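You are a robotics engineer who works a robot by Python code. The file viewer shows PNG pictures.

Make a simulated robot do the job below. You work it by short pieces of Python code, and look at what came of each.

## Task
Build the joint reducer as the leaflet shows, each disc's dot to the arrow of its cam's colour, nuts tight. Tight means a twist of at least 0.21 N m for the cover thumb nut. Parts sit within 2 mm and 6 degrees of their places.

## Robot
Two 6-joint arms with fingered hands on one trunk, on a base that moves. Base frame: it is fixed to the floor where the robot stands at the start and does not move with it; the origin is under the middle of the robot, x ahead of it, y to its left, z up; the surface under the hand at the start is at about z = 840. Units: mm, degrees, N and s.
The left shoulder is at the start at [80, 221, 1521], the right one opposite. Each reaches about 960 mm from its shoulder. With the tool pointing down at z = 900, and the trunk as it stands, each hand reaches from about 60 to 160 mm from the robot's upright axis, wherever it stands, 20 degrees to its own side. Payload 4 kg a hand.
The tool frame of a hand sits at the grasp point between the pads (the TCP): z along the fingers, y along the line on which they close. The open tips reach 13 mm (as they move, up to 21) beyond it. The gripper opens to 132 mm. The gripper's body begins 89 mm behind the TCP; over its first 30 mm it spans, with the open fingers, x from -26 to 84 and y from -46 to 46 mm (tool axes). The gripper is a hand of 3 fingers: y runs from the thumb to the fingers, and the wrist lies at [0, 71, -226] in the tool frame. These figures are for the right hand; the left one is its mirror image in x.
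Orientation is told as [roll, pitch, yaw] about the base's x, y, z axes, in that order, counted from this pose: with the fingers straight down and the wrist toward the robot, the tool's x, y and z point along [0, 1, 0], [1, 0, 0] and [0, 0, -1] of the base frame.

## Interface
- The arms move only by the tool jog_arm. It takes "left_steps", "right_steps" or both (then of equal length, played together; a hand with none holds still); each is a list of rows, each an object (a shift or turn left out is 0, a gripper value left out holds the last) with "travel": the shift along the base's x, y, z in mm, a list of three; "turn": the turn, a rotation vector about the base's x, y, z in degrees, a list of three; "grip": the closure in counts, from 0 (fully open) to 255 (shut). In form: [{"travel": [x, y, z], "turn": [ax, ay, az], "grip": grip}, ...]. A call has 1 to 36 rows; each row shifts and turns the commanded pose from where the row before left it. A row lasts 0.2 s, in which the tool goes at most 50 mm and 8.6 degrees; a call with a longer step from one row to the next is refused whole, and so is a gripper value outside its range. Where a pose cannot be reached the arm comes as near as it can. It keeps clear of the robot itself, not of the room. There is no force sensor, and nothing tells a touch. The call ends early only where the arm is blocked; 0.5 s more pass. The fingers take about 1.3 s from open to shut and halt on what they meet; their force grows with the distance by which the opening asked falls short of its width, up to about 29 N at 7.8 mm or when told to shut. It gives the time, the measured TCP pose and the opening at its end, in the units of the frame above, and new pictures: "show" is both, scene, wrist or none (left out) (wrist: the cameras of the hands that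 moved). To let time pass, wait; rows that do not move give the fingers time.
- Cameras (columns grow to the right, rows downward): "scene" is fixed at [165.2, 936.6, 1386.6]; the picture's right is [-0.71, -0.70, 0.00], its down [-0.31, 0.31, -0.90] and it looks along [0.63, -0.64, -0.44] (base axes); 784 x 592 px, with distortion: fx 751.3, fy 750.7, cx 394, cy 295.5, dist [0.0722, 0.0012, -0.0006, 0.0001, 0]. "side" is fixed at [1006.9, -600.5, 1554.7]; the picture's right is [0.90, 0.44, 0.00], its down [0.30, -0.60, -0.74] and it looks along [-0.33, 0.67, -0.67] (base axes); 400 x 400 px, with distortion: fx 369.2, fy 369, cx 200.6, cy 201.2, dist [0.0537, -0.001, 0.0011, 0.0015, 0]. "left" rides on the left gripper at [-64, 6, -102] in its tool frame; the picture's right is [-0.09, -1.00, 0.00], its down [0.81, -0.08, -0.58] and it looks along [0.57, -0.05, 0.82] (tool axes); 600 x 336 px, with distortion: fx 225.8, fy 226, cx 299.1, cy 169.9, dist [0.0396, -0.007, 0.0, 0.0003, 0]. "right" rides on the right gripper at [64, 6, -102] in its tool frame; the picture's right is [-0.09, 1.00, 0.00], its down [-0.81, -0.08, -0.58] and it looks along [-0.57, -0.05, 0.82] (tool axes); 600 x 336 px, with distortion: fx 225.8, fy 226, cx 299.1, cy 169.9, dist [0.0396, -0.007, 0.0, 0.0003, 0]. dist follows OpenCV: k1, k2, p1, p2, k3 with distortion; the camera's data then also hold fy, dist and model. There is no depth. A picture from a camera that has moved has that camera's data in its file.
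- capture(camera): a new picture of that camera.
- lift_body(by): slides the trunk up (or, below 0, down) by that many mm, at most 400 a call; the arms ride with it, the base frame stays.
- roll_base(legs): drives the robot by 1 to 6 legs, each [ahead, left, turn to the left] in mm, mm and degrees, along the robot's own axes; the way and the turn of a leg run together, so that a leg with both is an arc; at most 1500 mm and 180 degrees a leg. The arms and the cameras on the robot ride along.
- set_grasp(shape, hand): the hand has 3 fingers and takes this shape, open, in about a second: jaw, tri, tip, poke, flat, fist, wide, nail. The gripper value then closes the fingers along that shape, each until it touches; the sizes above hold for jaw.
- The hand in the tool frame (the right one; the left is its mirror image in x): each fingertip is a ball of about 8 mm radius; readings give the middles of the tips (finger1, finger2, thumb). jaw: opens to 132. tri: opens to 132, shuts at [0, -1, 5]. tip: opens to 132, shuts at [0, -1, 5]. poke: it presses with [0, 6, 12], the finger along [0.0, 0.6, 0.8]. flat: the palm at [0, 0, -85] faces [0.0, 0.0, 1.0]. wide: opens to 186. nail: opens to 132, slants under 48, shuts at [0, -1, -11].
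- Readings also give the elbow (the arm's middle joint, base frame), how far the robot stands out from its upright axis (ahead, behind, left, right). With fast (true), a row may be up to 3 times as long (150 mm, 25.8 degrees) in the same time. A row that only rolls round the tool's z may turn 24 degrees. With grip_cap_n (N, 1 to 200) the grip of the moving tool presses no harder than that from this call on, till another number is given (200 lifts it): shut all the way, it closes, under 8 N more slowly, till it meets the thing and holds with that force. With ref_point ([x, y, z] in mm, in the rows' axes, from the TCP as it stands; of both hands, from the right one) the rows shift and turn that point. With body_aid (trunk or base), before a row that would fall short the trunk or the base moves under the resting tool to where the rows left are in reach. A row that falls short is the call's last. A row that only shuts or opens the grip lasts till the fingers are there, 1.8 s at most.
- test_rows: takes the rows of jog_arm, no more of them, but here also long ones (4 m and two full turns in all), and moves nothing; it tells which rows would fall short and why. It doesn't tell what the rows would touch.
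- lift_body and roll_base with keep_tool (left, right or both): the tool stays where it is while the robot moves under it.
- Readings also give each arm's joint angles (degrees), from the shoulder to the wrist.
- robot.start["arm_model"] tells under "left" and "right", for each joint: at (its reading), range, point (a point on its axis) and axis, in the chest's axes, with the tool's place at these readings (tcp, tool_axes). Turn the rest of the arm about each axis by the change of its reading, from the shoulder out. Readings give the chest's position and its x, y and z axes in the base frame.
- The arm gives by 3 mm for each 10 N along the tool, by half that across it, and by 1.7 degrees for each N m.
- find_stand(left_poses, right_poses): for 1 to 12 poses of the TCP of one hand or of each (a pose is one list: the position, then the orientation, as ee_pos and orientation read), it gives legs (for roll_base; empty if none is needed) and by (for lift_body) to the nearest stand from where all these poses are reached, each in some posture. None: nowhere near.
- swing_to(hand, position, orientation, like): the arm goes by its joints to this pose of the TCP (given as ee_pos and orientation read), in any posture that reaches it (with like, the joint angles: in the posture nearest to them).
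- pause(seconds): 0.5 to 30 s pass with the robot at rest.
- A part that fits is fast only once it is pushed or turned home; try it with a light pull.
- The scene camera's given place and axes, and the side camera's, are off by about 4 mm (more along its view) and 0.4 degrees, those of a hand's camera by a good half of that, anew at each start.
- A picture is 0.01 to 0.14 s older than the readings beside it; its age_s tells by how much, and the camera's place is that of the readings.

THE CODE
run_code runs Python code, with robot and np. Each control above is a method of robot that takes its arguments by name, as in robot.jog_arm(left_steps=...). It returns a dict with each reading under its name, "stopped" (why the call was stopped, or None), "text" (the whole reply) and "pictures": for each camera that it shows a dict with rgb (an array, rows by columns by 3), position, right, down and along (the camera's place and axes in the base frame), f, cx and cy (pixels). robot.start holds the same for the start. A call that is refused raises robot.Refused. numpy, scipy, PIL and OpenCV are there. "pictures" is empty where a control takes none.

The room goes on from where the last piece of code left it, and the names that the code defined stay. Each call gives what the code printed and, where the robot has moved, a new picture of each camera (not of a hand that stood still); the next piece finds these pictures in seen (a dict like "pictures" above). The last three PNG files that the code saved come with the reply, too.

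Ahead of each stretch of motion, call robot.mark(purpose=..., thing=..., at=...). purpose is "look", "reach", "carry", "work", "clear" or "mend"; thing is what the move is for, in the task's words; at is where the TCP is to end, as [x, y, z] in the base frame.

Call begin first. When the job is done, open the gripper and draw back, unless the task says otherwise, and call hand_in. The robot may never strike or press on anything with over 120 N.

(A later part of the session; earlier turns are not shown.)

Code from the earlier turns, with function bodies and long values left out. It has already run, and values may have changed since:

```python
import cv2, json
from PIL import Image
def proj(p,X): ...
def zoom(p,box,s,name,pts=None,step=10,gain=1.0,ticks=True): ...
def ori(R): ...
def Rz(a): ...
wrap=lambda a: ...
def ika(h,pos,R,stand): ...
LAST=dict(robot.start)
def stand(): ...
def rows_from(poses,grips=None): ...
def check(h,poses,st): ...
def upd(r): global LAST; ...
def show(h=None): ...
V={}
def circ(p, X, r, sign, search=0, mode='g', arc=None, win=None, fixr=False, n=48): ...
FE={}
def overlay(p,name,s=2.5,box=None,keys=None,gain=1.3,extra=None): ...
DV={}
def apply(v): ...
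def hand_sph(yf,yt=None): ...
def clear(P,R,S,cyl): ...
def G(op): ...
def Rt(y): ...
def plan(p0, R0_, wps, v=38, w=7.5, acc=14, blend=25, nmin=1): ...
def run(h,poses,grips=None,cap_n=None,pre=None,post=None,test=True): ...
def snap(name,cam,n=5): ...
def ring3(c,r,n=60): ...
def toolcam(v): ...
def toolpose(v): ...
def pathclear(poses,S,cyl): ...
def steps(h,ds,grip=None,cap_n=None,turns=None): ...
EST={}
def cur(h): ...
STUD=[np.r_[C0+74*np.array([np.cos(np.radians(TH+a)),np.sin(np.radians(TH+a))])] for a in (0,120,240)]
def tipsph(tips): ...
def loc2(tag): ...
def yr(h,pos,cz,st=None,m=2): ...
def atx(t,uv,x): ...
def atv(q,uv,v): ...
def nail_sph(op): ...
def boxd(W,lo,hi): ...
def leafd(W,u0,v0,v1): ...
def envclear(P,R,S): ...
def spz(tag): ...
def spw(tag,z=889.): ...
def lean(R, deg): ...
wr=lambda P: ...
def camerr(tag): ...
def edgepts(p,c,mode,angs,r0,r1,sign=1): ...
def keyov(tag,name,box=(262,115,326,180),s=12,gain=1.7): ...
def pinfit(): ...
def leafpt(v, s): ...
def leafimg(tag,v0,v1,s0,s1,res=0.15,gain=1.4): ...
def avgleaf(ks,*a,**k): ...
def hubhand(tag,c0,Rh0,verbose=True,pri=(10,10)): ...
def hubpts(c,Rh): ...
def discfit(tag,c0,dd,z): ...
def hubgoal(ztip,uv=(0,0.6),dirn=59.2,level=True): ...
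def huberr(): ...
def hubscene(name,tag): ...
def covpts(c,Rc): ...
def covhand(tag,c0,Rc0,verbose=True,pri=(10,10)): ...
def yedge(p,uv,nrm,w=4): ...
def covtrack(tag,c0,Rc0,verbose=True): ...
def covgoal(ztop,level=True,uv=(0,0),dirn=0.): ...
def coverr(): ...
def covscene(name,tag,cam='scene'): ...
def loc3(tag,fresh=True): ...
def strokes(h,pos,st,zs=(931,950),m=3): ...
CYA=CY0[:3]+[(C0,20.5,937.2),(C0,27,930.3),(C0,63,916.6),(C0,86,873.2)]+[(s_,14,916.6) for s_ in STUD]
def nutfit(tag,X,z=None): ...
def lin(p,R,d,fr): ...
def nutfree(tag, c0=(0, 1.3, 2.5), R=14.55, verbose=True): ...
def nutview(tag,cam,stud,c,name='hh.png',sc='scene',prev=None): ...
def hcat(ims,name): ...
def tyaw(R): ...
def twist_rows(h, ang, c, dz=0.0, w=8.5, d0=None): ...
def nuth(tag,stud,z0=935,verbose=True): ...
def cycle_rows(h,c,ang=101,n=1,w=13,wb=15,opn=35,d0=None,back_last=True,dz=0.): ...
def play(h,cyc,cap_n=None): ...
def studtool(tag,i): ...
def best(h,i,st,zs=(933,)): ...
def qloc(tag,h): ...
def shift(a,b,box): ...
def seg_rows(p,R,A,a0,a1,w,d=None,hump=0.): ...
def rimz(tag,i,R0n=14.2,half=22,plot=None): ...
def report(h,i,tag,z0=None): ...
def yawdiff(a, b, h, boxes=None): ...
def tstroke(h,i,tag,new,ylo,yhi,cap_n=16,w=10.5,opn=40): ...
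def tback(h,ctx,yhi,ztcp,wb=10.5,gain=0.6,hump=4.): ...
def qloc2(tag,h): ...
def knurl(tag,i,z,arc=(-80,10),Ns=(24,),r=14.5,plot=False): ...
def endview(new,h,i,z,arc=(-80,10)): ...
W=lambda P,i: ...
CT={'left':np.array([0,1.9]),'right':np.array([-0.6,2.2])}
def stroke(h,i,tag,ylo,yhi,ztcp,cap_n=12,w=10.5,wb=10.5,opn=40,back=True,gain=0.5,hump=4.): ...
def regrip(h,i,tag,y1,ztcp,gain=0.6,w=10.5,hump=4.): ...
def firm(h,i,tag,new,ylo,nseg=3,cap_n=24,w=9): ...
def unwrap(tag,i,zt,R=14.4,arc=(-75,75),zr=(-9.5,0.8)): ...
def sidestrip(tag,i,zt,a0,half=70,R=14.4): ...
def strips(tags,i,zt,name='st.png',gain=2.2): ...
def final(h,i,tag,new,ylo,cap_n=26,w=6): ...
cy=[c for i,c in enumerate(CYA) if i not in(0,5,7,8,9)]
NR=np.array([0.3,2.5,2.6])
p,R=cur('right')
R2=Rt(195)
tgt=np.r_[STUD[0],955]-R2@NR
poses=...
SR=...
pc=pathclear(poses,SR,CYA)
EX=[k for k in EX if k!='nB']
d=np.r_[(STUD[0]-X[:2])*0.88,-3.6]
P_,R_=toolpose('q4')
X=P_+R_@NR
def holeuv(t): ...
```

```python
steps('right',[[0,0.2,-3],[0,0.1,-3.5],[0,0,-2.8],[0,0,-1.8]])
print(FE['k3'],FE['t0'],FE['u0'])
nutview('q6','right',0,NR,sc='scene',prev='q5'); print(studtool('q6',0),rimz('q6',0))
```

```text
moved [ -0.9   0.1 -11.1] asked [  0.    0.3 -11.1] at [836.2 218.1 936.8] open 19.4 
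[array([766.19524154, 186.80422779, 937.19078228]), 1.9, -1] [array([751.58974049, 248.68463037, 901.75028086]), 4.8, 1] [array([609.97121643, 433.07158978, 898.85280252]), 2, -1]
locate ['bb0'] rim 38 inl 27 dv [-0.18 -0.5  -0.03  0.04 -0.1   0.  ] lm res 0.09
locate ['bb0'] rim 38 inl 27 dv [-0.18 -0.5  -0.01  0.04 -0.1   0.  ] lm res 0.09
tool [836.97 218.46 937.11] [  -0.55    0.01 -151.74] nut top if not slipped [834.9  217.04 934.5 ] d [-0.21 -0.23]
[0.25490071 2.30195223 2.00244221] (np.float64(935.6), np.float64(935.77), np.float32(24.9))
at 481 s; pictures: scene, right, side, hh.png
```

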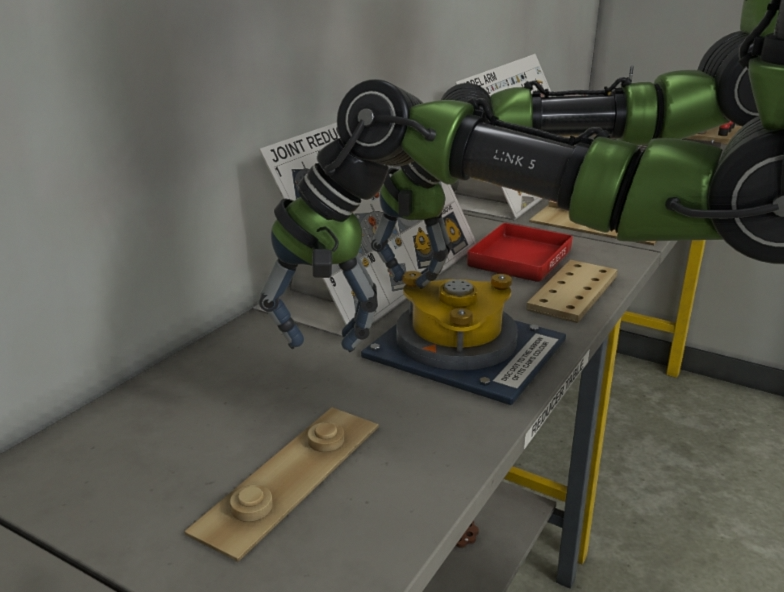

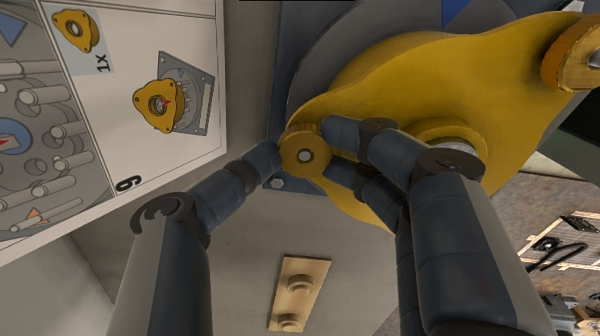

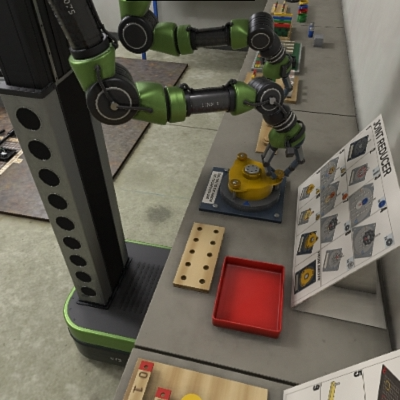

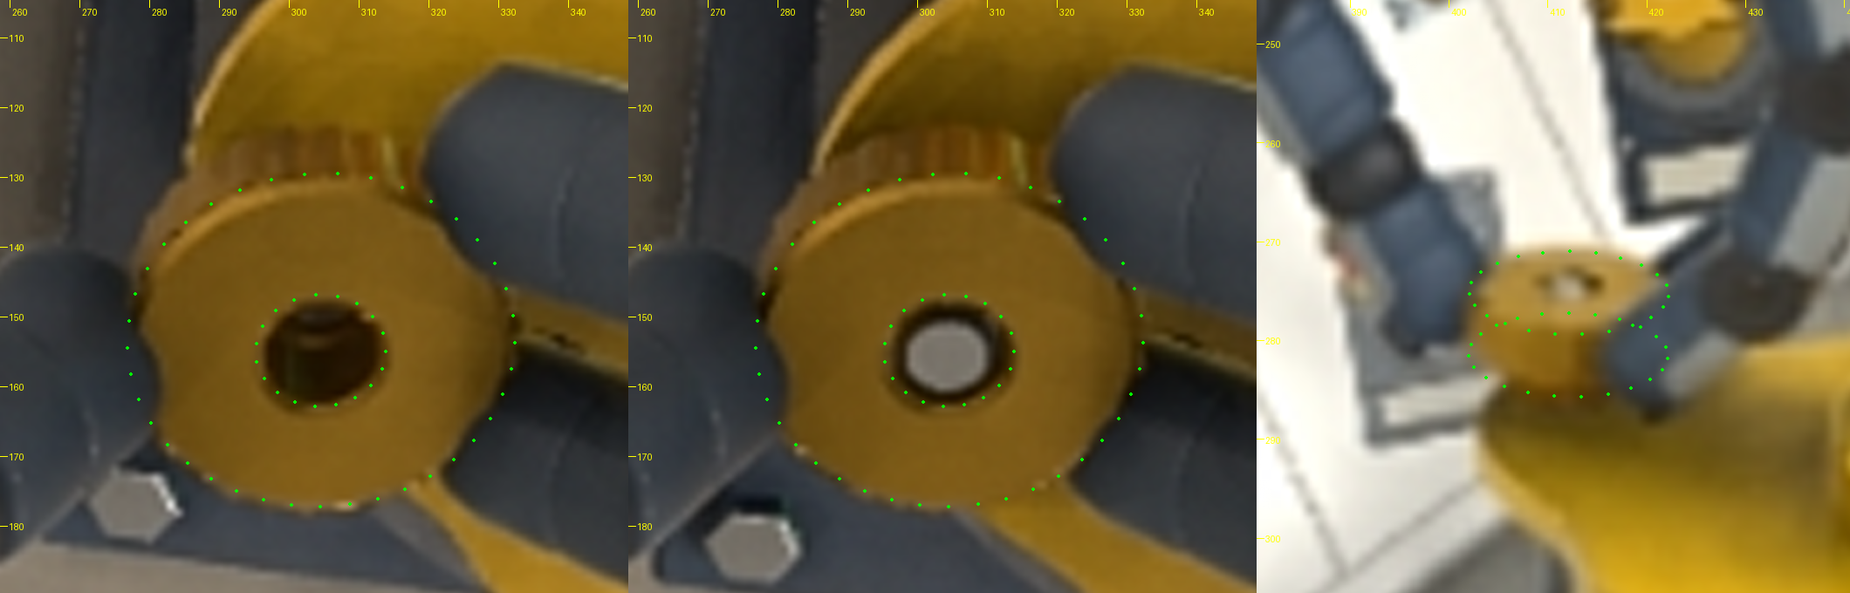

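```python
P_,R_=toolpose('q6'); cc=studtool('q6',0); p,R=cur('right'); y0=tyaw(R); A=p+R@np.array([cc[0],cc[1],0]); print(y0)
rows=seg_rows(p,R,A,0,75-y0,10,d=[0,0,-1.6]); t=robot.test_rows(right_steps=rows)['text']; assert t.startswith('every row'),t
robot.mark(purpose='work',thing='thumb nut',at=[835.3,215.0,935.5])
upd(robot.jog_arm(right_steps=rows)); assert not LAST['stopped'],LAST['text']
show('right'); snap('S1a','right',3)
upd(robot.jog_arm(right_steps=[{'grip':int(G(39))}])); snap('S1b','right',4); show('right')
endview('S1','right',0,935.2); print(studtool('S1b',0))
hcat([zoom(V[t],(262,112,348,195),7,None,gain=1.3) for t in('S1a','S1b')],'hh.png')
```

```text
194.860071980241
right [836.3, 214.4, 936.0] [-0.6, 0.3, 88.6] open 19.5 [[12.3, 18.3, 5.3], [-11.6, 18.8, 6.1], [0.2, -18.0, 3.9]] [-32.3, 27.0, 0.0, 52.0, -27.8, -108.4, -44.1]
t 483.9 stop None base [333.1, 99.6, 13.8] chest [335.8, 99.7, 1582.1]
right [835.9, 214.4, 935.2] [-0.5, 0.3, 88.7] open 40.0 [[12.6, 28.4, 5.1], [-12.6, 27.2, 5.8], [-0.1, -28.0, 3.7]] [-32.3, 27.1, 0.0, 51.7, -27.8, -108.2, -44.2]
t 485.0 stop None base [333.1, 99.5, 13.8] chest [335.9, 99.0, 1582.4]
S1a [835.59 214.5  936.45] [-0.63  0.08 88.65] knurl [(28.0, 0.4, 4.9)] z [935.13, 934.86]
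S1b [835.77 213.91 935.43] [-0.51  0.14 88.68] knurl [(28.0, 0.16, 10.4)] z [935.09, 934.96]
springback -0.04
[0.27660781 3.05206655 0.32469673]
at 485 s; pictures: scene, right, side, hh.png
```

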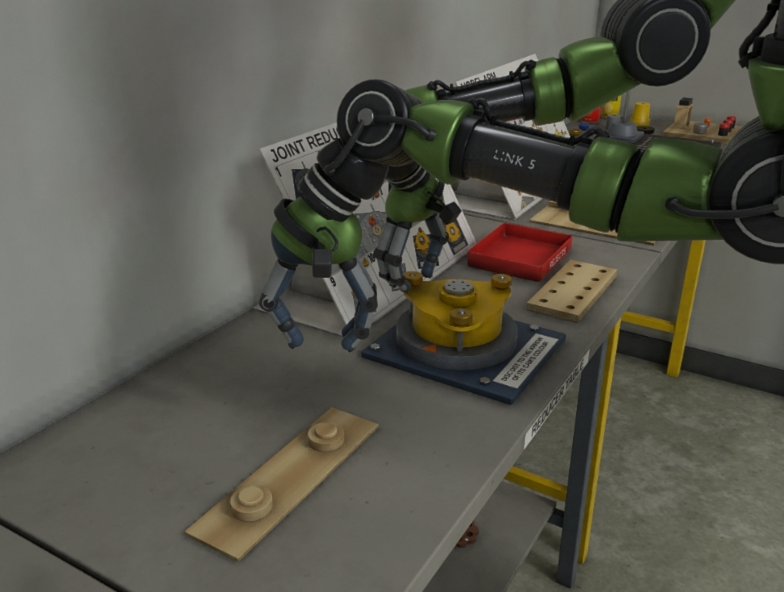

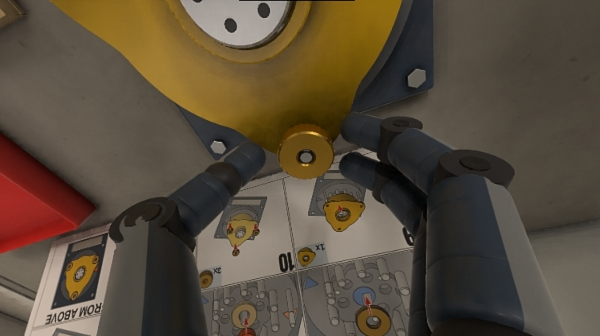

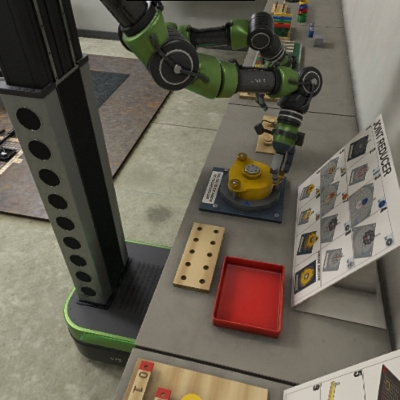

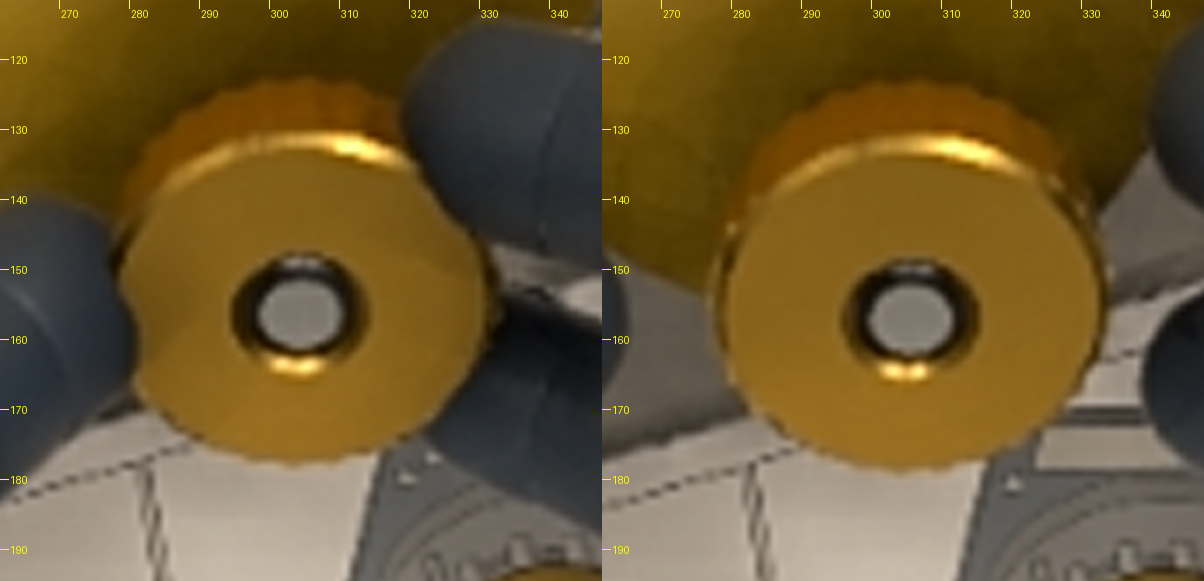

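```python
CT['right']=np.array([0.2,2.3])
robot.mark(purpose='work',thing='thumb nut',at=[837.2,218.4,934.5])
regrip('right',0,'S1b',196,935.2); report('right',0,'S1'); tag='S1'
for k,zt in zip(range(2,9),(935.0,934.7,934.4,934.1,933.8,933.6,933.4)):
    stroke('right',0,tag,75,196,zt,opn=38); tag=f'S{k}'; report('right',0,tag); print('   read',LAST['right_ee_pos'])
hcat([zoom(V[t],(262,112,348,195),5,None,gain=1.5) for t in('S2','S4','S6','S8')],'hh.png')
```

```text
stud in tool [0.28 3.05 0.32] corr [-0.06  0.75 -0.23]
S1 t 488.3 tcp z 936.85 yaw 195.6 stud in tool [0.09 3.06 1.74] nut z [935.19, 935.04, 24.200000762939453] open 39.7
S2 t 496.2 tcp z 933.44 yaw 196.2 stud in tool [ 0.27  2.66 -1.69] nut z [934.69, 934.33, 25.299999237060547] open 38.9
   read [836.3, 218.7, 932.5]
S3 t 504.2 tcp z 935.75 yaw 195.8 stud in tool [-0.42  2.44  0.65] nut z [934.01, 933.95, 14.0] open 38.2
   read [837.0, 217.5, 934.4]
S4 t 512.1 tcp z 934.88 yaw 195.9 stud in tool [ 0.15  2.89 -0.25] nut z [933.75, 933.48, 16.100000381469727] open 39.0
   read [837.2, 217.9, 934.1]
S5 t 520.2 tcp z 934.01 yaw 196.1 stud in tool [-0.22  2.28 -1.1 ] nut z [933.43, 932.96, 16.799999237060547] open 38.0
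   read [836.5, 217.3, 934.3]
S6 t 528.1 tcp z 934.41 yaw 195.9 stud in tool [-0.43  2.27 -0.69] nut z [932.75, 932.39, 17.700000762939453] open 38.0
   read [836.4, 217.5, 934.0]
S7 t 535.8 tcp z 934.2 yaw 196.2 stud in tool [ 0.1   2.23 -0.9 ] nut z [932.6, 931.93, 15.199999809265137] open 38.0
   read [836.3, 217.5, 934.6]
S8 t 543.8 tcp z 933.52 yaw 196.0 stud in tool [ 0.9   2.32 -1.59] nut z [932.18, 931.96, 15.199999809265137] open 38.0
   read [836.5, 217.8, 934.6]
at 544 s; pictures: scene, right, side, hh.png
```

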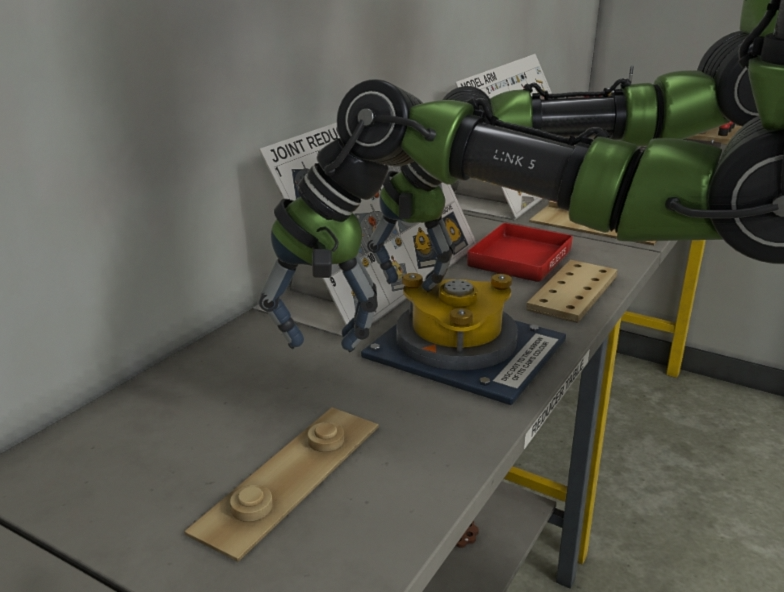

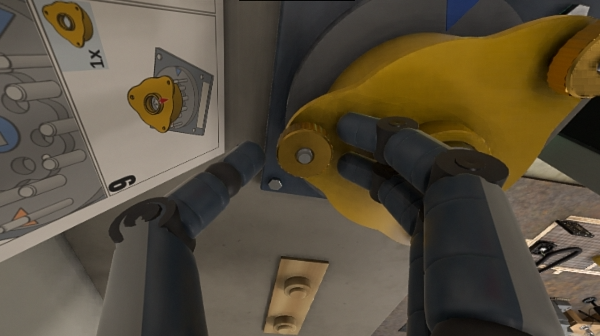

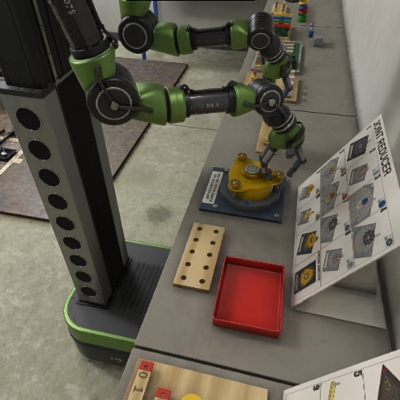

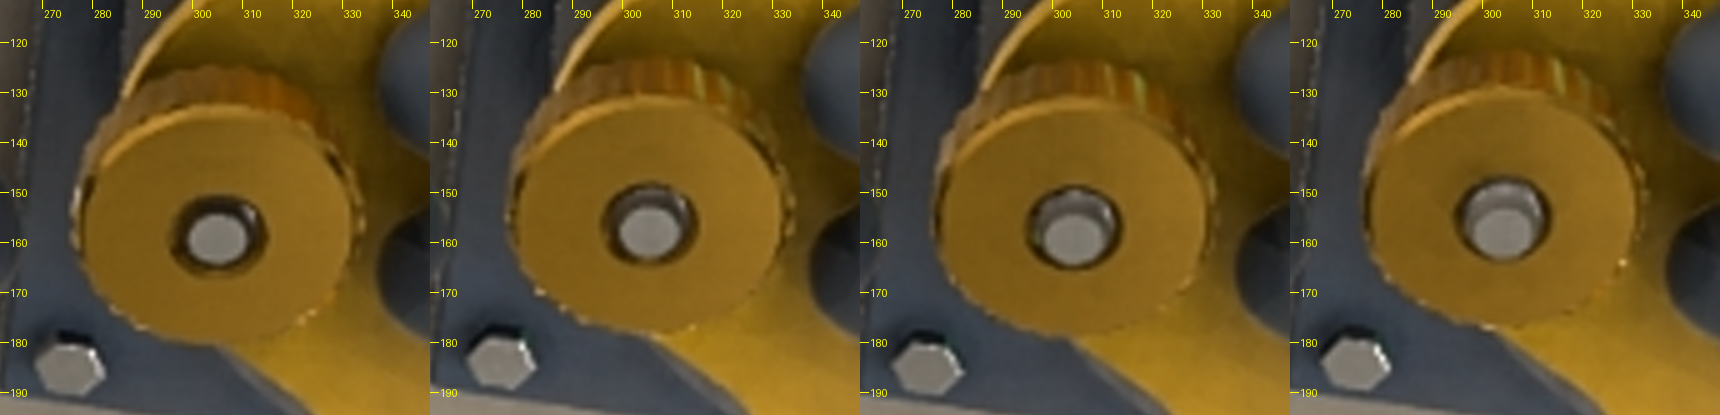

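```python
stroke('right',0,'S8',75,196,933.2,opn=38); report('right',0,'S9')
def firm(h,i,tag,new,ylo,nseg=3,cap_n=24,w=9):
    P_,R_=toolpose(tag); cc=studtool(tag,i); p,R=cur(h); y0=tyaw(R); y0+=360*round((ylo+50-y0)/360)
    assert np.linalg.norm(cc[:2]-CT[h])<2
    A=p+R@np.r_[CT[h]*0.5+cc[:2]*0.5,0]; a=np.linspace(0,ylo-y0,nseg+1); yr0=LAST[h+'_orientation'][2]
    for k in range(nseg):
        rows=([{'grip':int(G(8))}] if k==0 else [])+seg_rows(p,R,A,a[k],a[k+1],w)
        upd(robot.jog_arm(**{h+'_steps':rows},grip_cap_n=cap_n)); assert not LAST['stopped'],LAST['text']
        lag=wrap(LAST[h+'_orientation'][2]-(yr0+a[k+1])); f=LAST[h+'_fingertips']; snap(f'{new}_{k}',h,3)
        print('turned',round(a[k+1]),'lag',round(lag,2),'tips',f,'pos',LAST[h+'_ee_pos'])
        if lag>0.6 or abs(f[0][1]-f[1][1])>3.5: print('resists'); break
    snap(new+'a',h,3); return k
robot.mark(purpose='work',thing='thumb nut',at=[835.3,215.0,933.2])
k=firm('right',0,'S9','S10',75,nseg=3,cap_n=14,w=10)
hcat([zoom(V[f'S10_{j}'],(262,112,348,195),7,None,gain=1.5) for j in range(k+1)],'hh.png')
```

```text
S9 t 551.7 tcp z 934.9 yaw 195.7 stud in tool [ 0.17  2.08 -0.21] nut z [931.44, 931.22, 16.799999237060547] open 38.1
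turned -40 lag 0.24 tips [[12.2, 18.1, 4.7], [-12.5, 17.4, 3.8], [-0.1, -18.2, 3.4]] pos [837.0, 216.1, 932.6]
turned -80 lag 0.28 tips [[11.4, 14.8, 3.6], [-11.5, 19.5, 4.6], [-0.1, -18.2, 3.4]] pos [835.2, 212.5, 932.5]
resists
at 556 s; pictures: scene, right, side, hh.png
```

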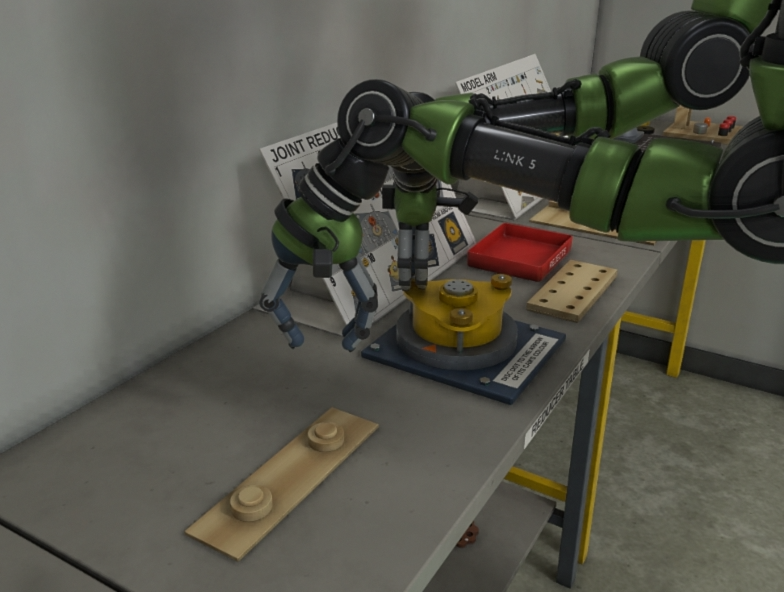

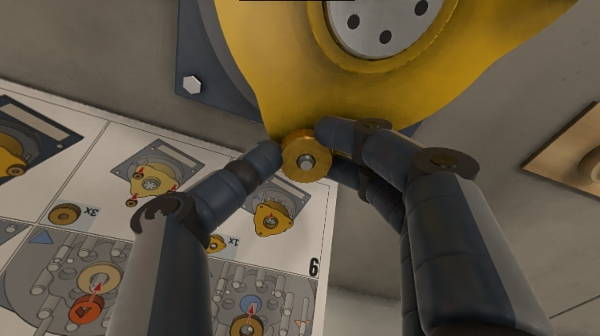

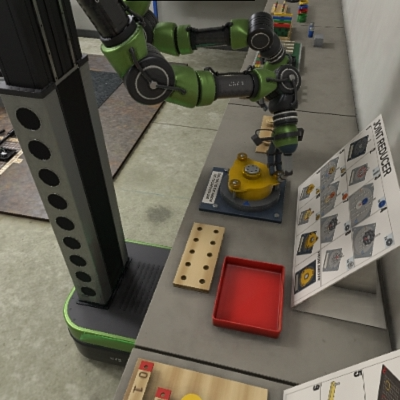

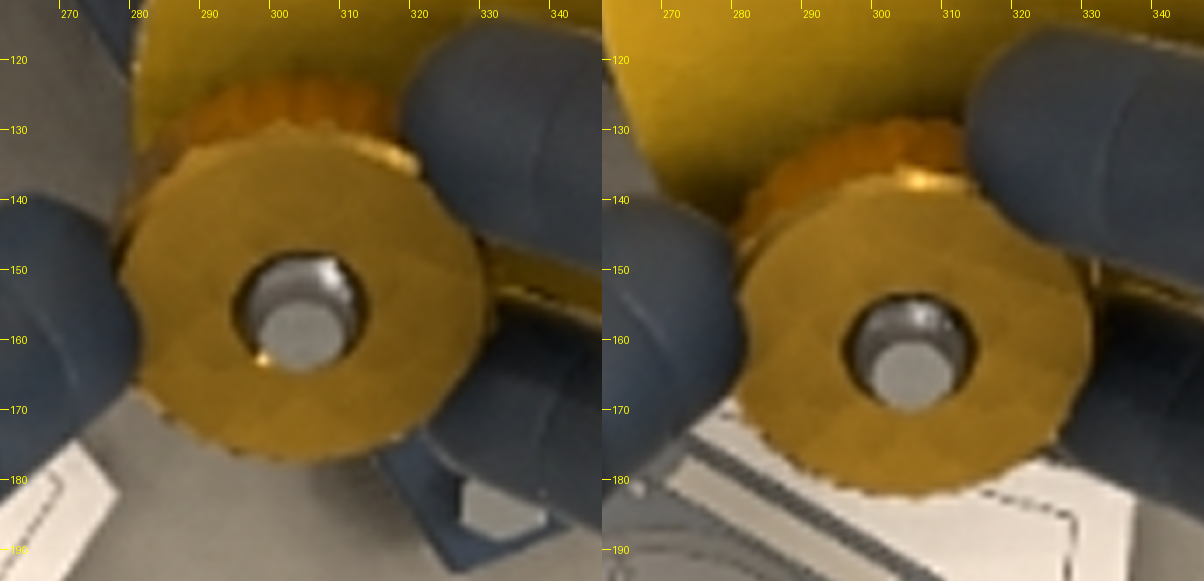

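```python
show('right')
upd(robot.jog_arm(right_steps=[{'grip':int(G(38))}])); snap('S10b','right',8); show('right')
endview('S10','right',0,931.0,arc=(135,225)); print(studtool('S10b',0))
for r_ in(14.2,14.6,15.0): print(r_,knurl('S10b',0,931.0,(135,225),Ns=(24,26,27,28,29,30,32),r=r_))
zoom(V['S10b'],(262,112,348,195),10,'hh.png',gain=1.3)
```

```text
right [835.2, 212.5, 932.5] [0.1, 0.2, 128.9] open 20.2 [[11.4, 14.8, 3.6], [-11.5, 19.5, 4.6], [-0.1, -18.2, 3.4]] [-34.8, 18.5, 0.0, 64.6, -39.6, -90.8, -78.3]
t 556.2 stop None base [333.0, 99.5, 13.8] chest [334.4, 97.8, 1582.2]
right [836.2, 215.0, 934.5] [-0.1, 0.1, 128.7] open 38.7 [[11.5, 28.4, 5.2], [-12.0, 26.1, 5.1], [-0.7, -27.8, 3.9]] [-34.7, 18.6, 0.0, 64.7, -39.5, -90.9, -78.2]
t 557.3 stop None base [333.2, 99.7, 13.8] chest [336.0, 98.6, 1581.7]
S10a [834.64 213.1  932.84] [  0.03   0.16 129.15] knurl [(28.0, 2.96, 4.9)] z [931.59, 931.27]
S10b [836.48 214.93 934.19] [ -0.06   0.07 128.91] knurl [(28.0, 3.59, 5.1)] z [931.91, 931.54]
springback 0.24
[-0.26742597  2.5543158  -0.90820733]
14.2 [(24, np.float64(1.12), np.float64(14.3)), (26, np.float64(1.89), np.float64(2.5)), (27, np.float64(2.16), np.float64(3.9)), (28, np.float64(2.26), np.float64(5.2)), (29, np.float64(2.18), np.float64(6.4)), (30, np.float64(1.94), np.float64(7.5)), (32, np.float64(1.26), np.float64(9.8))]
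14.6 [(24, np.float64(1.46), np.float64(13.3)), (26, np.float64(2.95), np.float64(2.2)), (27, np.float64(3.56), np.float64(3.7)), (28, np.float64(3.85), np.float64(5.0)), (29, np.float64(3.74), np.float64(6.3)), (30, np.float64(3.3), np.float64(7.5)), (32, np.float64(2.0), np.float64(9.9))]
15.0 [(24, np.float64(1.57), np.float64(11.9)), (26, np.float64(2.7), np.float64(1.6)), (27, np.float64(3.26), np.float64(3.4)), (28, np.float64(3.53), np.float64(4.9)), (29, np.float64(3.41), np.float64(6.2)), (30, np.float64(2.94), np.float64(7.5)), (32, np.float64(1.68), np.float64(10.2))]
at 557 s; pictures: scene, right, side, hh.png
```

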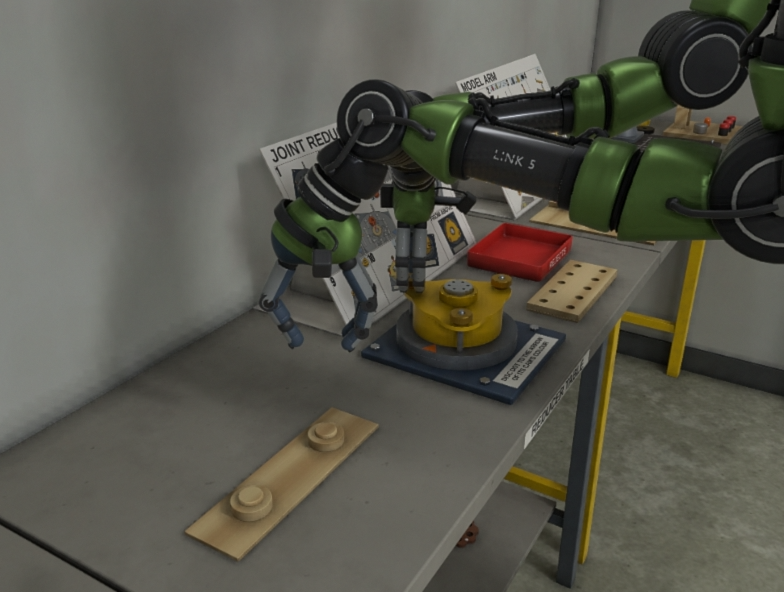

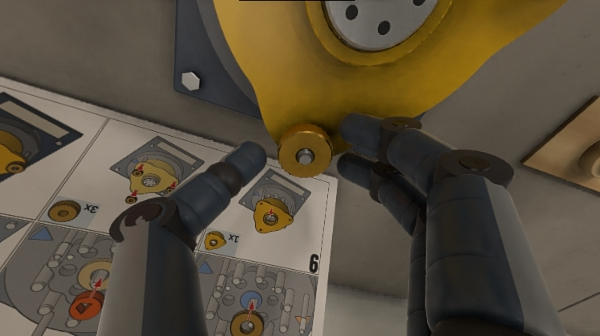

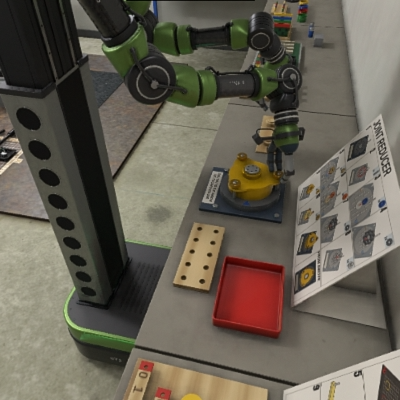

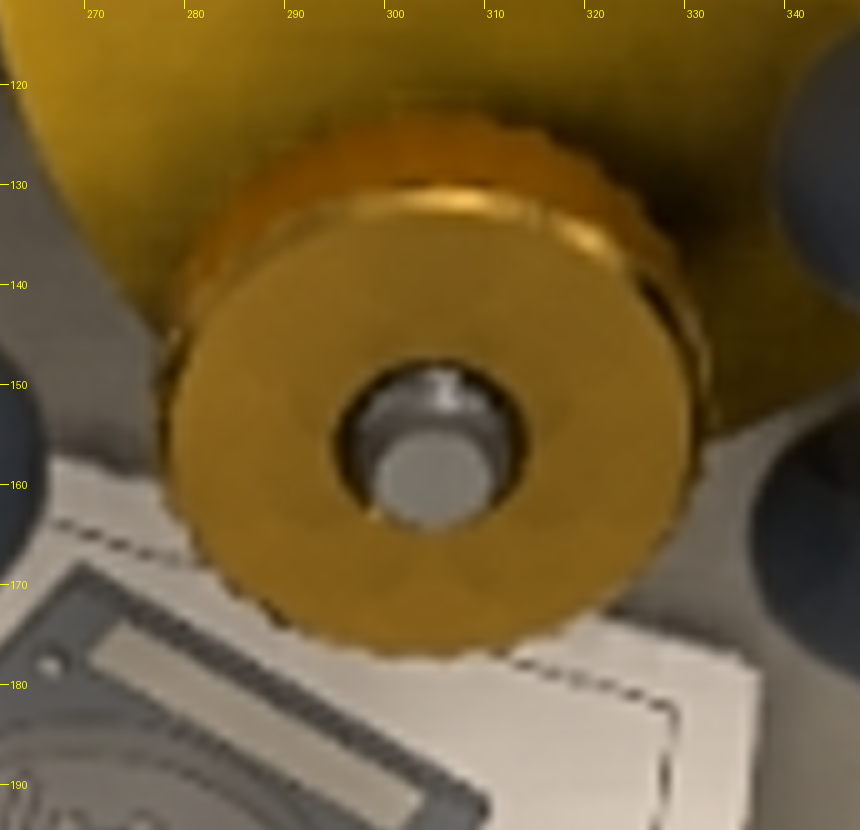

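```python
cc=studtool('S10b',0); p,R=cur('right'); d=R@np.array([cc[0]-0.4,cc[1]-2.3,0.8]); A=p+d+R@np.array([0.4,2.3,0]); p=p+d; yr0=LAST['right_orientation'][2]
robot.mark(purpose='work',thing='thumb nut',at=[float(x) for x in p])
def st_(t):
    snap(t,'right',4); qloc2(t,'right'); P_,R_=toolpose(t)
    print(t,'yaw',ori(R_)[2].round(2),'read',LAST['right_orientation'][2],'knurl',[tuple(float(x) for x in k) for k in knurl(t,0,931.0,(140,220),Ns=(28,),r=14.6)],'tips',LAST['right_fingertips'],'q',LAST['right_joint angles'],P_.round(1))
for k in range(4):
    rows=([{'travel':[float(x) for x in d]},{'grip':int(G(8))}] if k==0 else [])+rows_from([(A+Rz(a)@(p-A),Rz(a)@R) for a in(-6*k,-6*k-3,-6*k-6)])
    upd(robot.jog_arm(right_steps=rows,grip_cap_n=29)); assert not LAST['stopped'],LAST['text']
    print('cmd',round(ori(R)[2]-6*k-6,2),end=' '); st_(f'S11_{k}')
    f=LAST['right_fingertips']
    if abs(f[0][1]-f[1][1])>6: break
upd(robot.jog_arm(right_steps=[{'grip':int(G(38))}])); st_('S11b'); print(rimz('S11b',0))
hcat([zoom(V[t],(262,112,348,195),5,None,gain=1.4) for t in('S11_0','S11_1',f'S11_{k}','S11b')],'hh.png')
```

```text
cmd 122.91 S11_0 yaw 123.23 read 123.2 knurl [(28.0, 2.17, 4.4)] tips [[12.7, 17.0, 5.0], [-12.3, 17.9, 4.9], [0.2, -17.8, 2.9]] q [-34.6, 19.8, 0.0, 62.7, -38.7, -93.5, -73.3] [837.1 215.  933.1]
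cmd 116.91 S11_1 yaw 117.98 read 117.7 knurl [(28.0, 2.64, 0.2)] tips [[12.7, 17.0, 5.0], [-12.3, 17.9, 4.9], [0.2, -17.8, 2.9]] q [-34.3, 20.9, 0.0, 61.2, -37.3, -96.3, -68.9] [836.7 215.2 931.4]
cmd 110.91 S11_2 yaw 111.52 read 111.6 knurl [(28.0, 0.63, 3.3)] tips [[12.7, 17.0, 5.0], [-12.3, 17.9, 4.9], [0.2, -17.8, 2.9]] q [-34.0, 22.3, 0.0, 59.1, -36.0, -99.2, -63.7] [841.5 213.6 929.4]
cmd 104.91 S11_3 yaw 105.52 read 105.6 knurl [(28.0, 1.69, 8.7)] tips [[12.7, 17.0, 5.0], [-12.3, 17.9, 4.9], [0.2, -17.8, 2.9]] q [-33.6, 23.5, 0.0, 57.2, -34.1, -101.7, -58.8] [836.8 214.7 933.1]
S11b yaw 104.01 read 105.1 knurl [(28.0, 1.59, 9.6)] tips [[12.2, 26.6, 4.6], [-12.0, 27.2, 5.1], [0.0, -29.2, 3.9]] q [-33.6, 23.7, 0.0, 56.9, -33.9, -102.0, -58.3] [839.1 213.5 930.2]
(np.float64(933.04), np.float64(932.04), np.float32(37.5))
at 565 s; pictures: scene, right, side, hh.png
```

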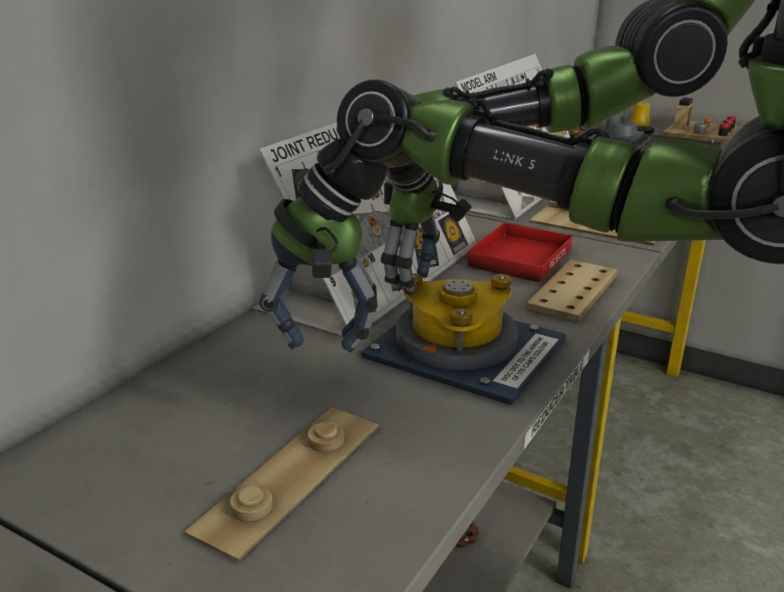

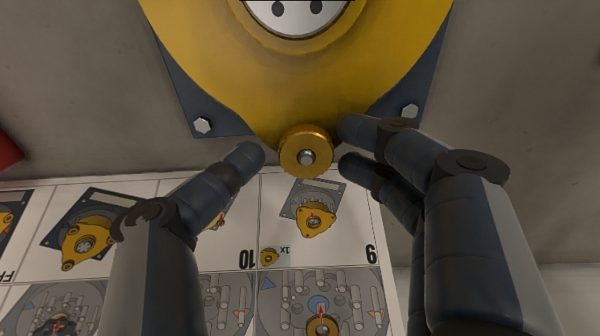

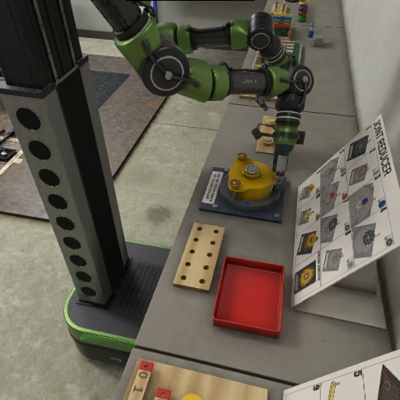

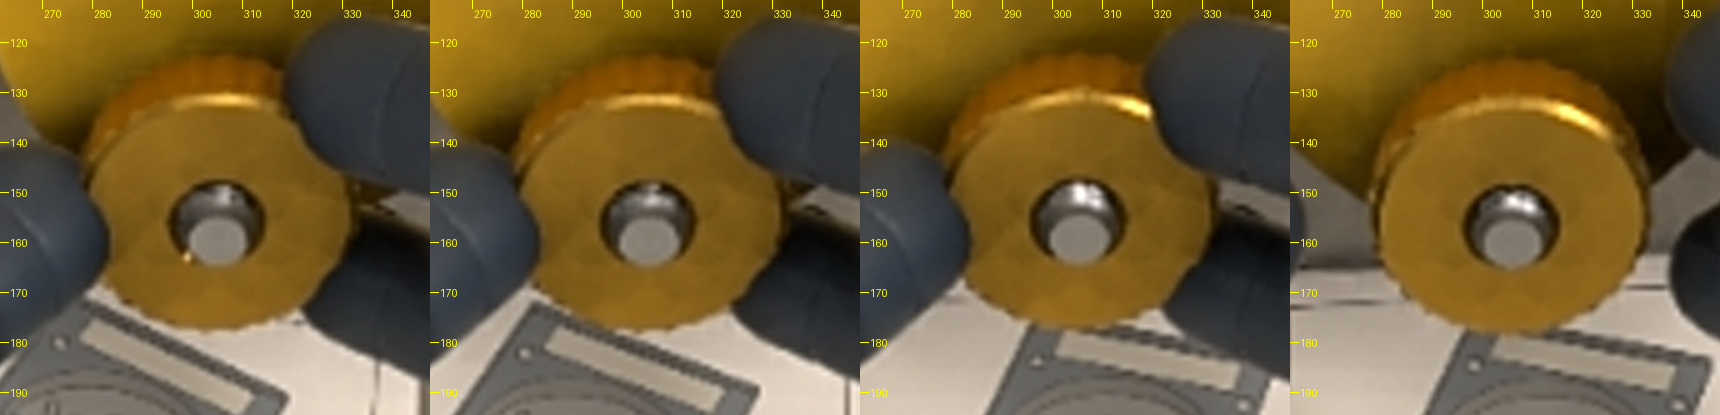

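```python
tags=['S10b','S11_0','S11_1','S11_2','S11_3','S11b']
for t in tags: DV.pop(t,None); apply(t)
def edgeprof(tag,i,z,a_lo,a_hi,near=False):
    p=V[tag]; Sc=circ(p,np.r_[STUD[i],935.1],3.1,1,search=3,mode='g',win=0.9)[0]
    th=np.radians(np.arange(a_lo,a_hi,0.5)); rs=np.arange(12.8,16.6,0.05)
    X=np.stack([Sc[0]+rs[None]*np.cos(th)[:,None],Sc[1]+rs[None]*np.sin(th)[:,None],z+0*rs[None]*th[:,None]],-1)
    uv=proj(p,X.reshape(-1,3)).astype(np.float32).reshape(len(th),len(rs),2); C=cv2.remap(p.get('f32',p['rgb']).astype(np.float32),uv[...,0],uv[...,1],cv2.INTER_CUBIC)
    return th,rs,C
rows_=[]
for t in tags:
    p=V[t]; e=p['position'][:2]-STUD[0]; a0=np.degrees(np.arctan2(e[1],e[0]))%360
    th,rs,C=edgeprof(t,0,931.0,a0+145,a0+215); B=C[...,2]; inn=B[:,:12].mean(1,keepdims=True); out=B[:,-12:].mean(1,keepdims=True)
    fr=np.clip((B-inn)/np.maximum(out-inn,20),0,1); re=rs[0]+(1-fr).sum(1)*0.05; re-=np.polyval(np.polyfit(th,re,2),th)
    c=(re*np.hanning(len(th))**.5*np.exp(28j*th)).mean()
    # near lower edge against the yellow cover
    th2,rs2,C2=edgeprof(t,0,922.0,a0-32,a0+22); Q=C2[...,1]/C2[...,0]; q=Q[:,10:-10].mean(1); q-=np.polyval(np.polyfit(th2,q,3),th2); c2=(q*np.hanning(len(th2))**.5*np.exp(28j*th2)).mean()
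    print(t,'cam az',round(a0,1),'far',round(abs(c),3),round(np.degrees(np.angle(c))/28%(360/28),1),'near',round(abs(c2)*100,2),round(np.degrees(np.angle(-c2))/28%(360/28),1),rimz(t,0)[:2])
    th,rs,C=edgeprof(t,0,931.0,-30,90); th2,rs2,C2=edgeprof(t,0,922.0,150,270); rows_.append(np.hstack([C.transpose(1,0,2),C2.transpose(1,0,2)]))
im=Image.fromarray(np.clip(np.vstack(rows_)*1.4,0,255).astype(np.uint8)); im.resize((im.width*3,im.height*2),Image.BICUBIC).save('st.png')
```

```text
S10b cam az 217.0 far 0.062 11.1 near 0.03 3.1 (np.float64(931.62), np.float64(931.38))
S11_0 cam az 211.0 far 0.029 10.2 near 0.07 3.1 (np.float64(931.46), np.float64(931.26))
S11_1 cam az 205.9 far 0.04 5.8 near 0.09 0.9 (np.float64(931.28), np.float64(931.12))
S11_2 cam az 200.8 far 0.035 2.2 near 0.04 10.4 (np.float64(931.42), np.float64(931.0))
S11_3 cam az 194.3 far 0.023 10.9 near 0.02 6.9 (np.float64(931.7), np.float64(931.17))
S11b cam az 193.3 far 0.009 9.8 near 0.05 0.3 (np.float64(931.56), np.float64(931.22))
at 565 s; pictures: st.png
```

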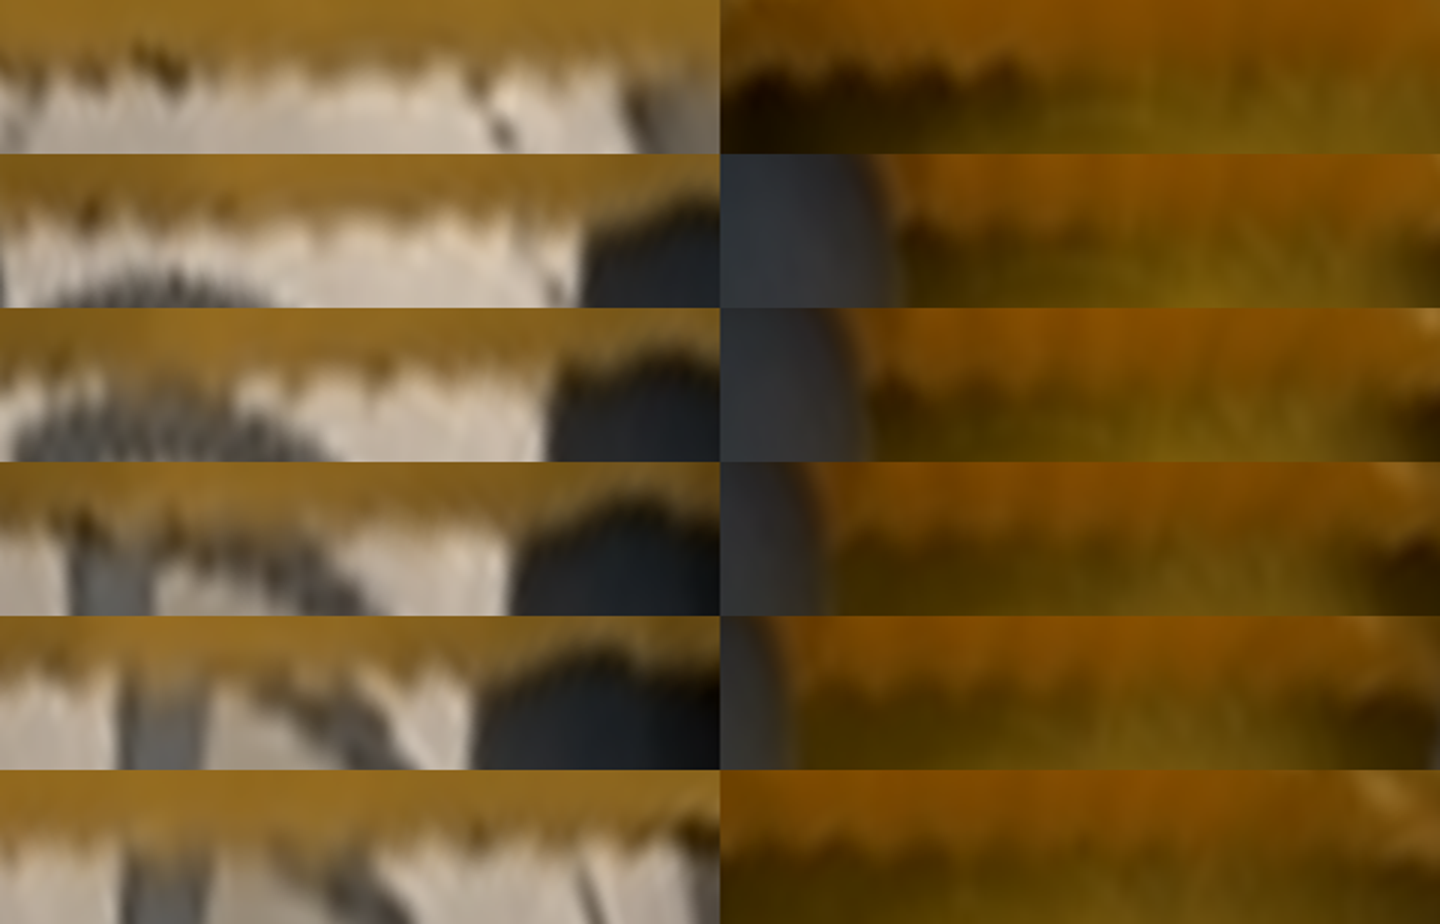

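```python
def rawsnap(t,h='right',n=6): snap(t,h,n); DV.pop(t,None); apply(t)
def farphase(t,i,z=931.0,half=35):
    p=V[t]; e=p['position'][:2]-STUD[i]; a0=np.degrees(np.arctan2(e[1],e[0]))%360
    th,rs,C=edgeprof(t,i,z,a0+180-half,a0+180+half); B=C[...,2]; inn=B[:,:12].mean(1,keepdims=True); out=B[:,-12:].mean(1,keepdims=True)
    fr=np.clip((B-inn)/np.maximum(out-inn,20),0,1); re=rs[0]+(1-fr).sum(1)*0.05; re-=np.polyval(np.polyfit(th,re,2),th)
    c=(re*np.hanning(len(th))**.5*np.exp(28j*th)).mean(); return round(abs(c),3),round(np.degrees(np.angle(c))/28%(360/28),1)
print(toolpose('S11b')[0],LAST['right_ee_pos'],studtool('S11b',0))
EST.pop('right',None); CT['right']=np.array([0.4,2.3])
robot.mark(purpose='work',thing='thumb nut',at=[836.5,215.0,933.3])
regrip('right',0,'S11b',122,0.5*(933.3+toolpose('S11b')[0][2]),gain=0.7,w=9,hump=1.5)
rawsnap('S12'); print(toolpose('S12')[0],LAST['right_ee_pos'],studtool('S12',0),farphase('S12',0),rimz('S12',0))
qloc2('S12','right'); print(toolpose('S12')[0],studtool('S12',0),DV['S12'].round(2))
```

```text
[836.15652468 214.37768986 934.54994439] [835.9, 213.7, 933.2] [-1.05891289  3.0852191  -0.54621636]
stud in tool [-1.06  3.09 -0.55] corr [ 1.21  1.14 -0.62]
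[838.04788907 215.65989415 933.44368393] [837.0, 215.3, 932.5] [ 0.79867225  2.48896902 -1.65613819] (np.float64(0.047), np.float64(12.1)) (np.float64(931.44), np.float64(931.27), np.float32(22.8))
[837.77707755 216.10778812 933.09580258] [ 1.01448501  2.49759392 -2.00036637] [-0.19  0.12 -0.45  0.16  0.01  0.07]
at 567 s; pictures: scene, right, side
```

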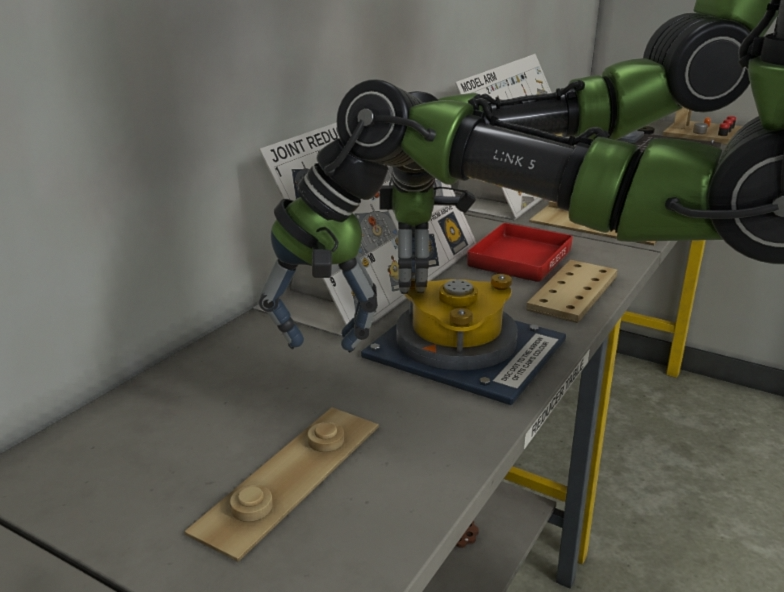

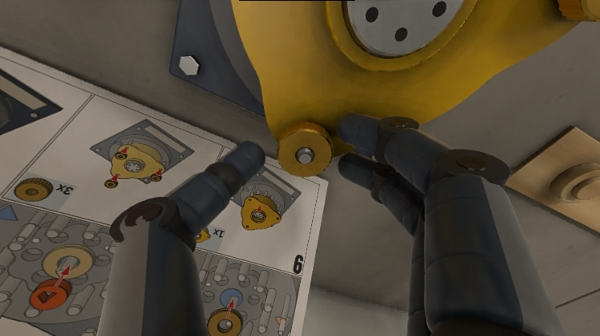

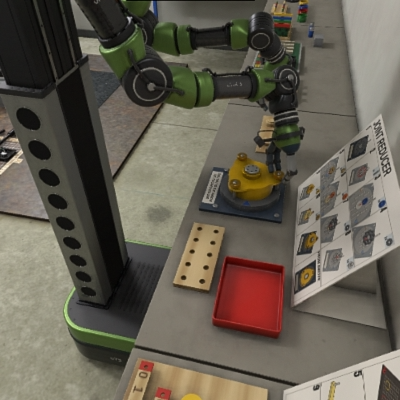

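```python
def tighten(h,i,tag,new,nmax=6,da=7,phase=farphase,cap_n=29):
    cc=studtool(tag,i); p,R=cur(h); assert np.linalg.norm(cc[:2]-CT[h])<1.6,cc
    A=p+R@np.r_[cc[:2],0]; yr0=LAST[h+'_orientation'][2]; ph0=phase(tag,i)[1]; tot=0; slow=0
    for k in range(nmax):
        rows=([{'grip':int(G(8))}] if k==0 else [])+rows_from([(A+Rz(a)@(p-A),Rz(a)@R) for a in(-da*k,-da*(k+.5),-da*(k+1))])
        upd(robot.jog_arm(**{h+'_steps':rows},grip_cap_n=cap_n)); assert not LAST['stopped'],LAST['text']
        t=f'{new}_{k}'; rawsnap(t,h,5); am,ph=phase(t,i); dp=(ph0-ph+3)%(360/28)-3; ph0=ph; tot+=dp; f=LAST[h+'_fingertips']
        print('hand',da*(k+1),'nut',round(tot,1),'amp',am,'lag',round(wrap(LAST[h+'_orientation'][2]-yr0+da*(k+1)),2),'tips',f,'q6',LAST[h+'_joint angles'][6],LAST[h+'_ee_pos'])
        slow=slow+1 if (k>0 and dp<1.5) else 0
        if abs(f[0][1]-f[1][1])>5 or slow>=2: break
    a=(LAST[h+'_orientation'][2],LAST[h+'_joint angles'])
    upd(robot.jog_arm(**{h+'_steps':[{'grip':int(G(38))}]})); rawsnap(new+'b',h,6)
    print('held',a,'open',LAST[h+'_orientation'][2],LAST[h+'_joint angles'],'phase',ph0,phase(new+'b',i),rimz(new+'b',i)); return k
k=tighten('right',0,'S12','S13')
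def teethstrip(tags,i,a=(-30,90),b=(150,270)):
    rows_=[]
    for t in tags:
        C=edgeprof(t,i,931.0,*a)[2]; C2=edgeprof(t,i,922.0,*b)[2]; rows_.append(np.hstack([C.transpose(1,0,2),C2.transpose(1,0,2)]))
    im=Image.fromarray(np.clip(np.vstack(rows_)*1.5,0,255).astype(np.uint8)); im.resize((im.width*3,int(im.height*1.5)),Image.BICUBIC).save('st.png')
teethstrip(['S12']+[f'S13_{j}' for j in range(k+1)]+['S13b'],0,a=(-45,75),b=(135,255))
```

```text
hand 7 nut 1.0 amp 0.066 lag 0.4 tips [[11.9, 16.1, 4.1], [-12.4, 16.5, 3.9], [-0.1, -14.8, 2.1]] q6 -77.6 [838.0, 214.9, 931.3]
hand 14 nut 2.4 amp 0.043 lag 0.2 tips [[11.8, 15.1, 3.5], [-12.4, 16.5, 3.9], [-0.1, -14.8, 2.1]] q6 -72.0 [835.1, 213.6, 932.2]
hand 21 nut 5.3 amp 0.043 lag 0.4 tips [[11.5, 13.7, 4.1], [-12.3, 17.4, 4.2], [-0.1, -14.8, 2.1]] q6 -66.4 [834.4, 213.1, 932.6]
hand 28 nut 10.2 amp 0.02 lag 0.9 tips [[12.1, 13.2, 2.9], [-11.9, 18.1, 5.7], [-0.1, -14.8, 2.1]] q6 -60.9 [833.8, 212.9, 931.1]
hand 35 nut 13.5 amp 0.012 lag 0.1 tips [[12.4, 5.2, 0.7], [-12.2, 18.6, 4.1], [0.1, -12.2, 1.1]] q6 -54.0 [831.0, 211.0, 931.8]
held (100.3, [-33.5, 24.6, 0.0, 54.9, -32.5, -103.9, -54.0]) open 100.2 [-33.2, 25.4, 0.0, 54.0, -32.4, -103.7, -54.1] phase 11.6 (np.float64(0.036), np.float64(7.0)) (np.float64(931.48), np.float64(931.18), np.float32(48.4))
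at 575 s; pictures: scene, right, side, st.png
```

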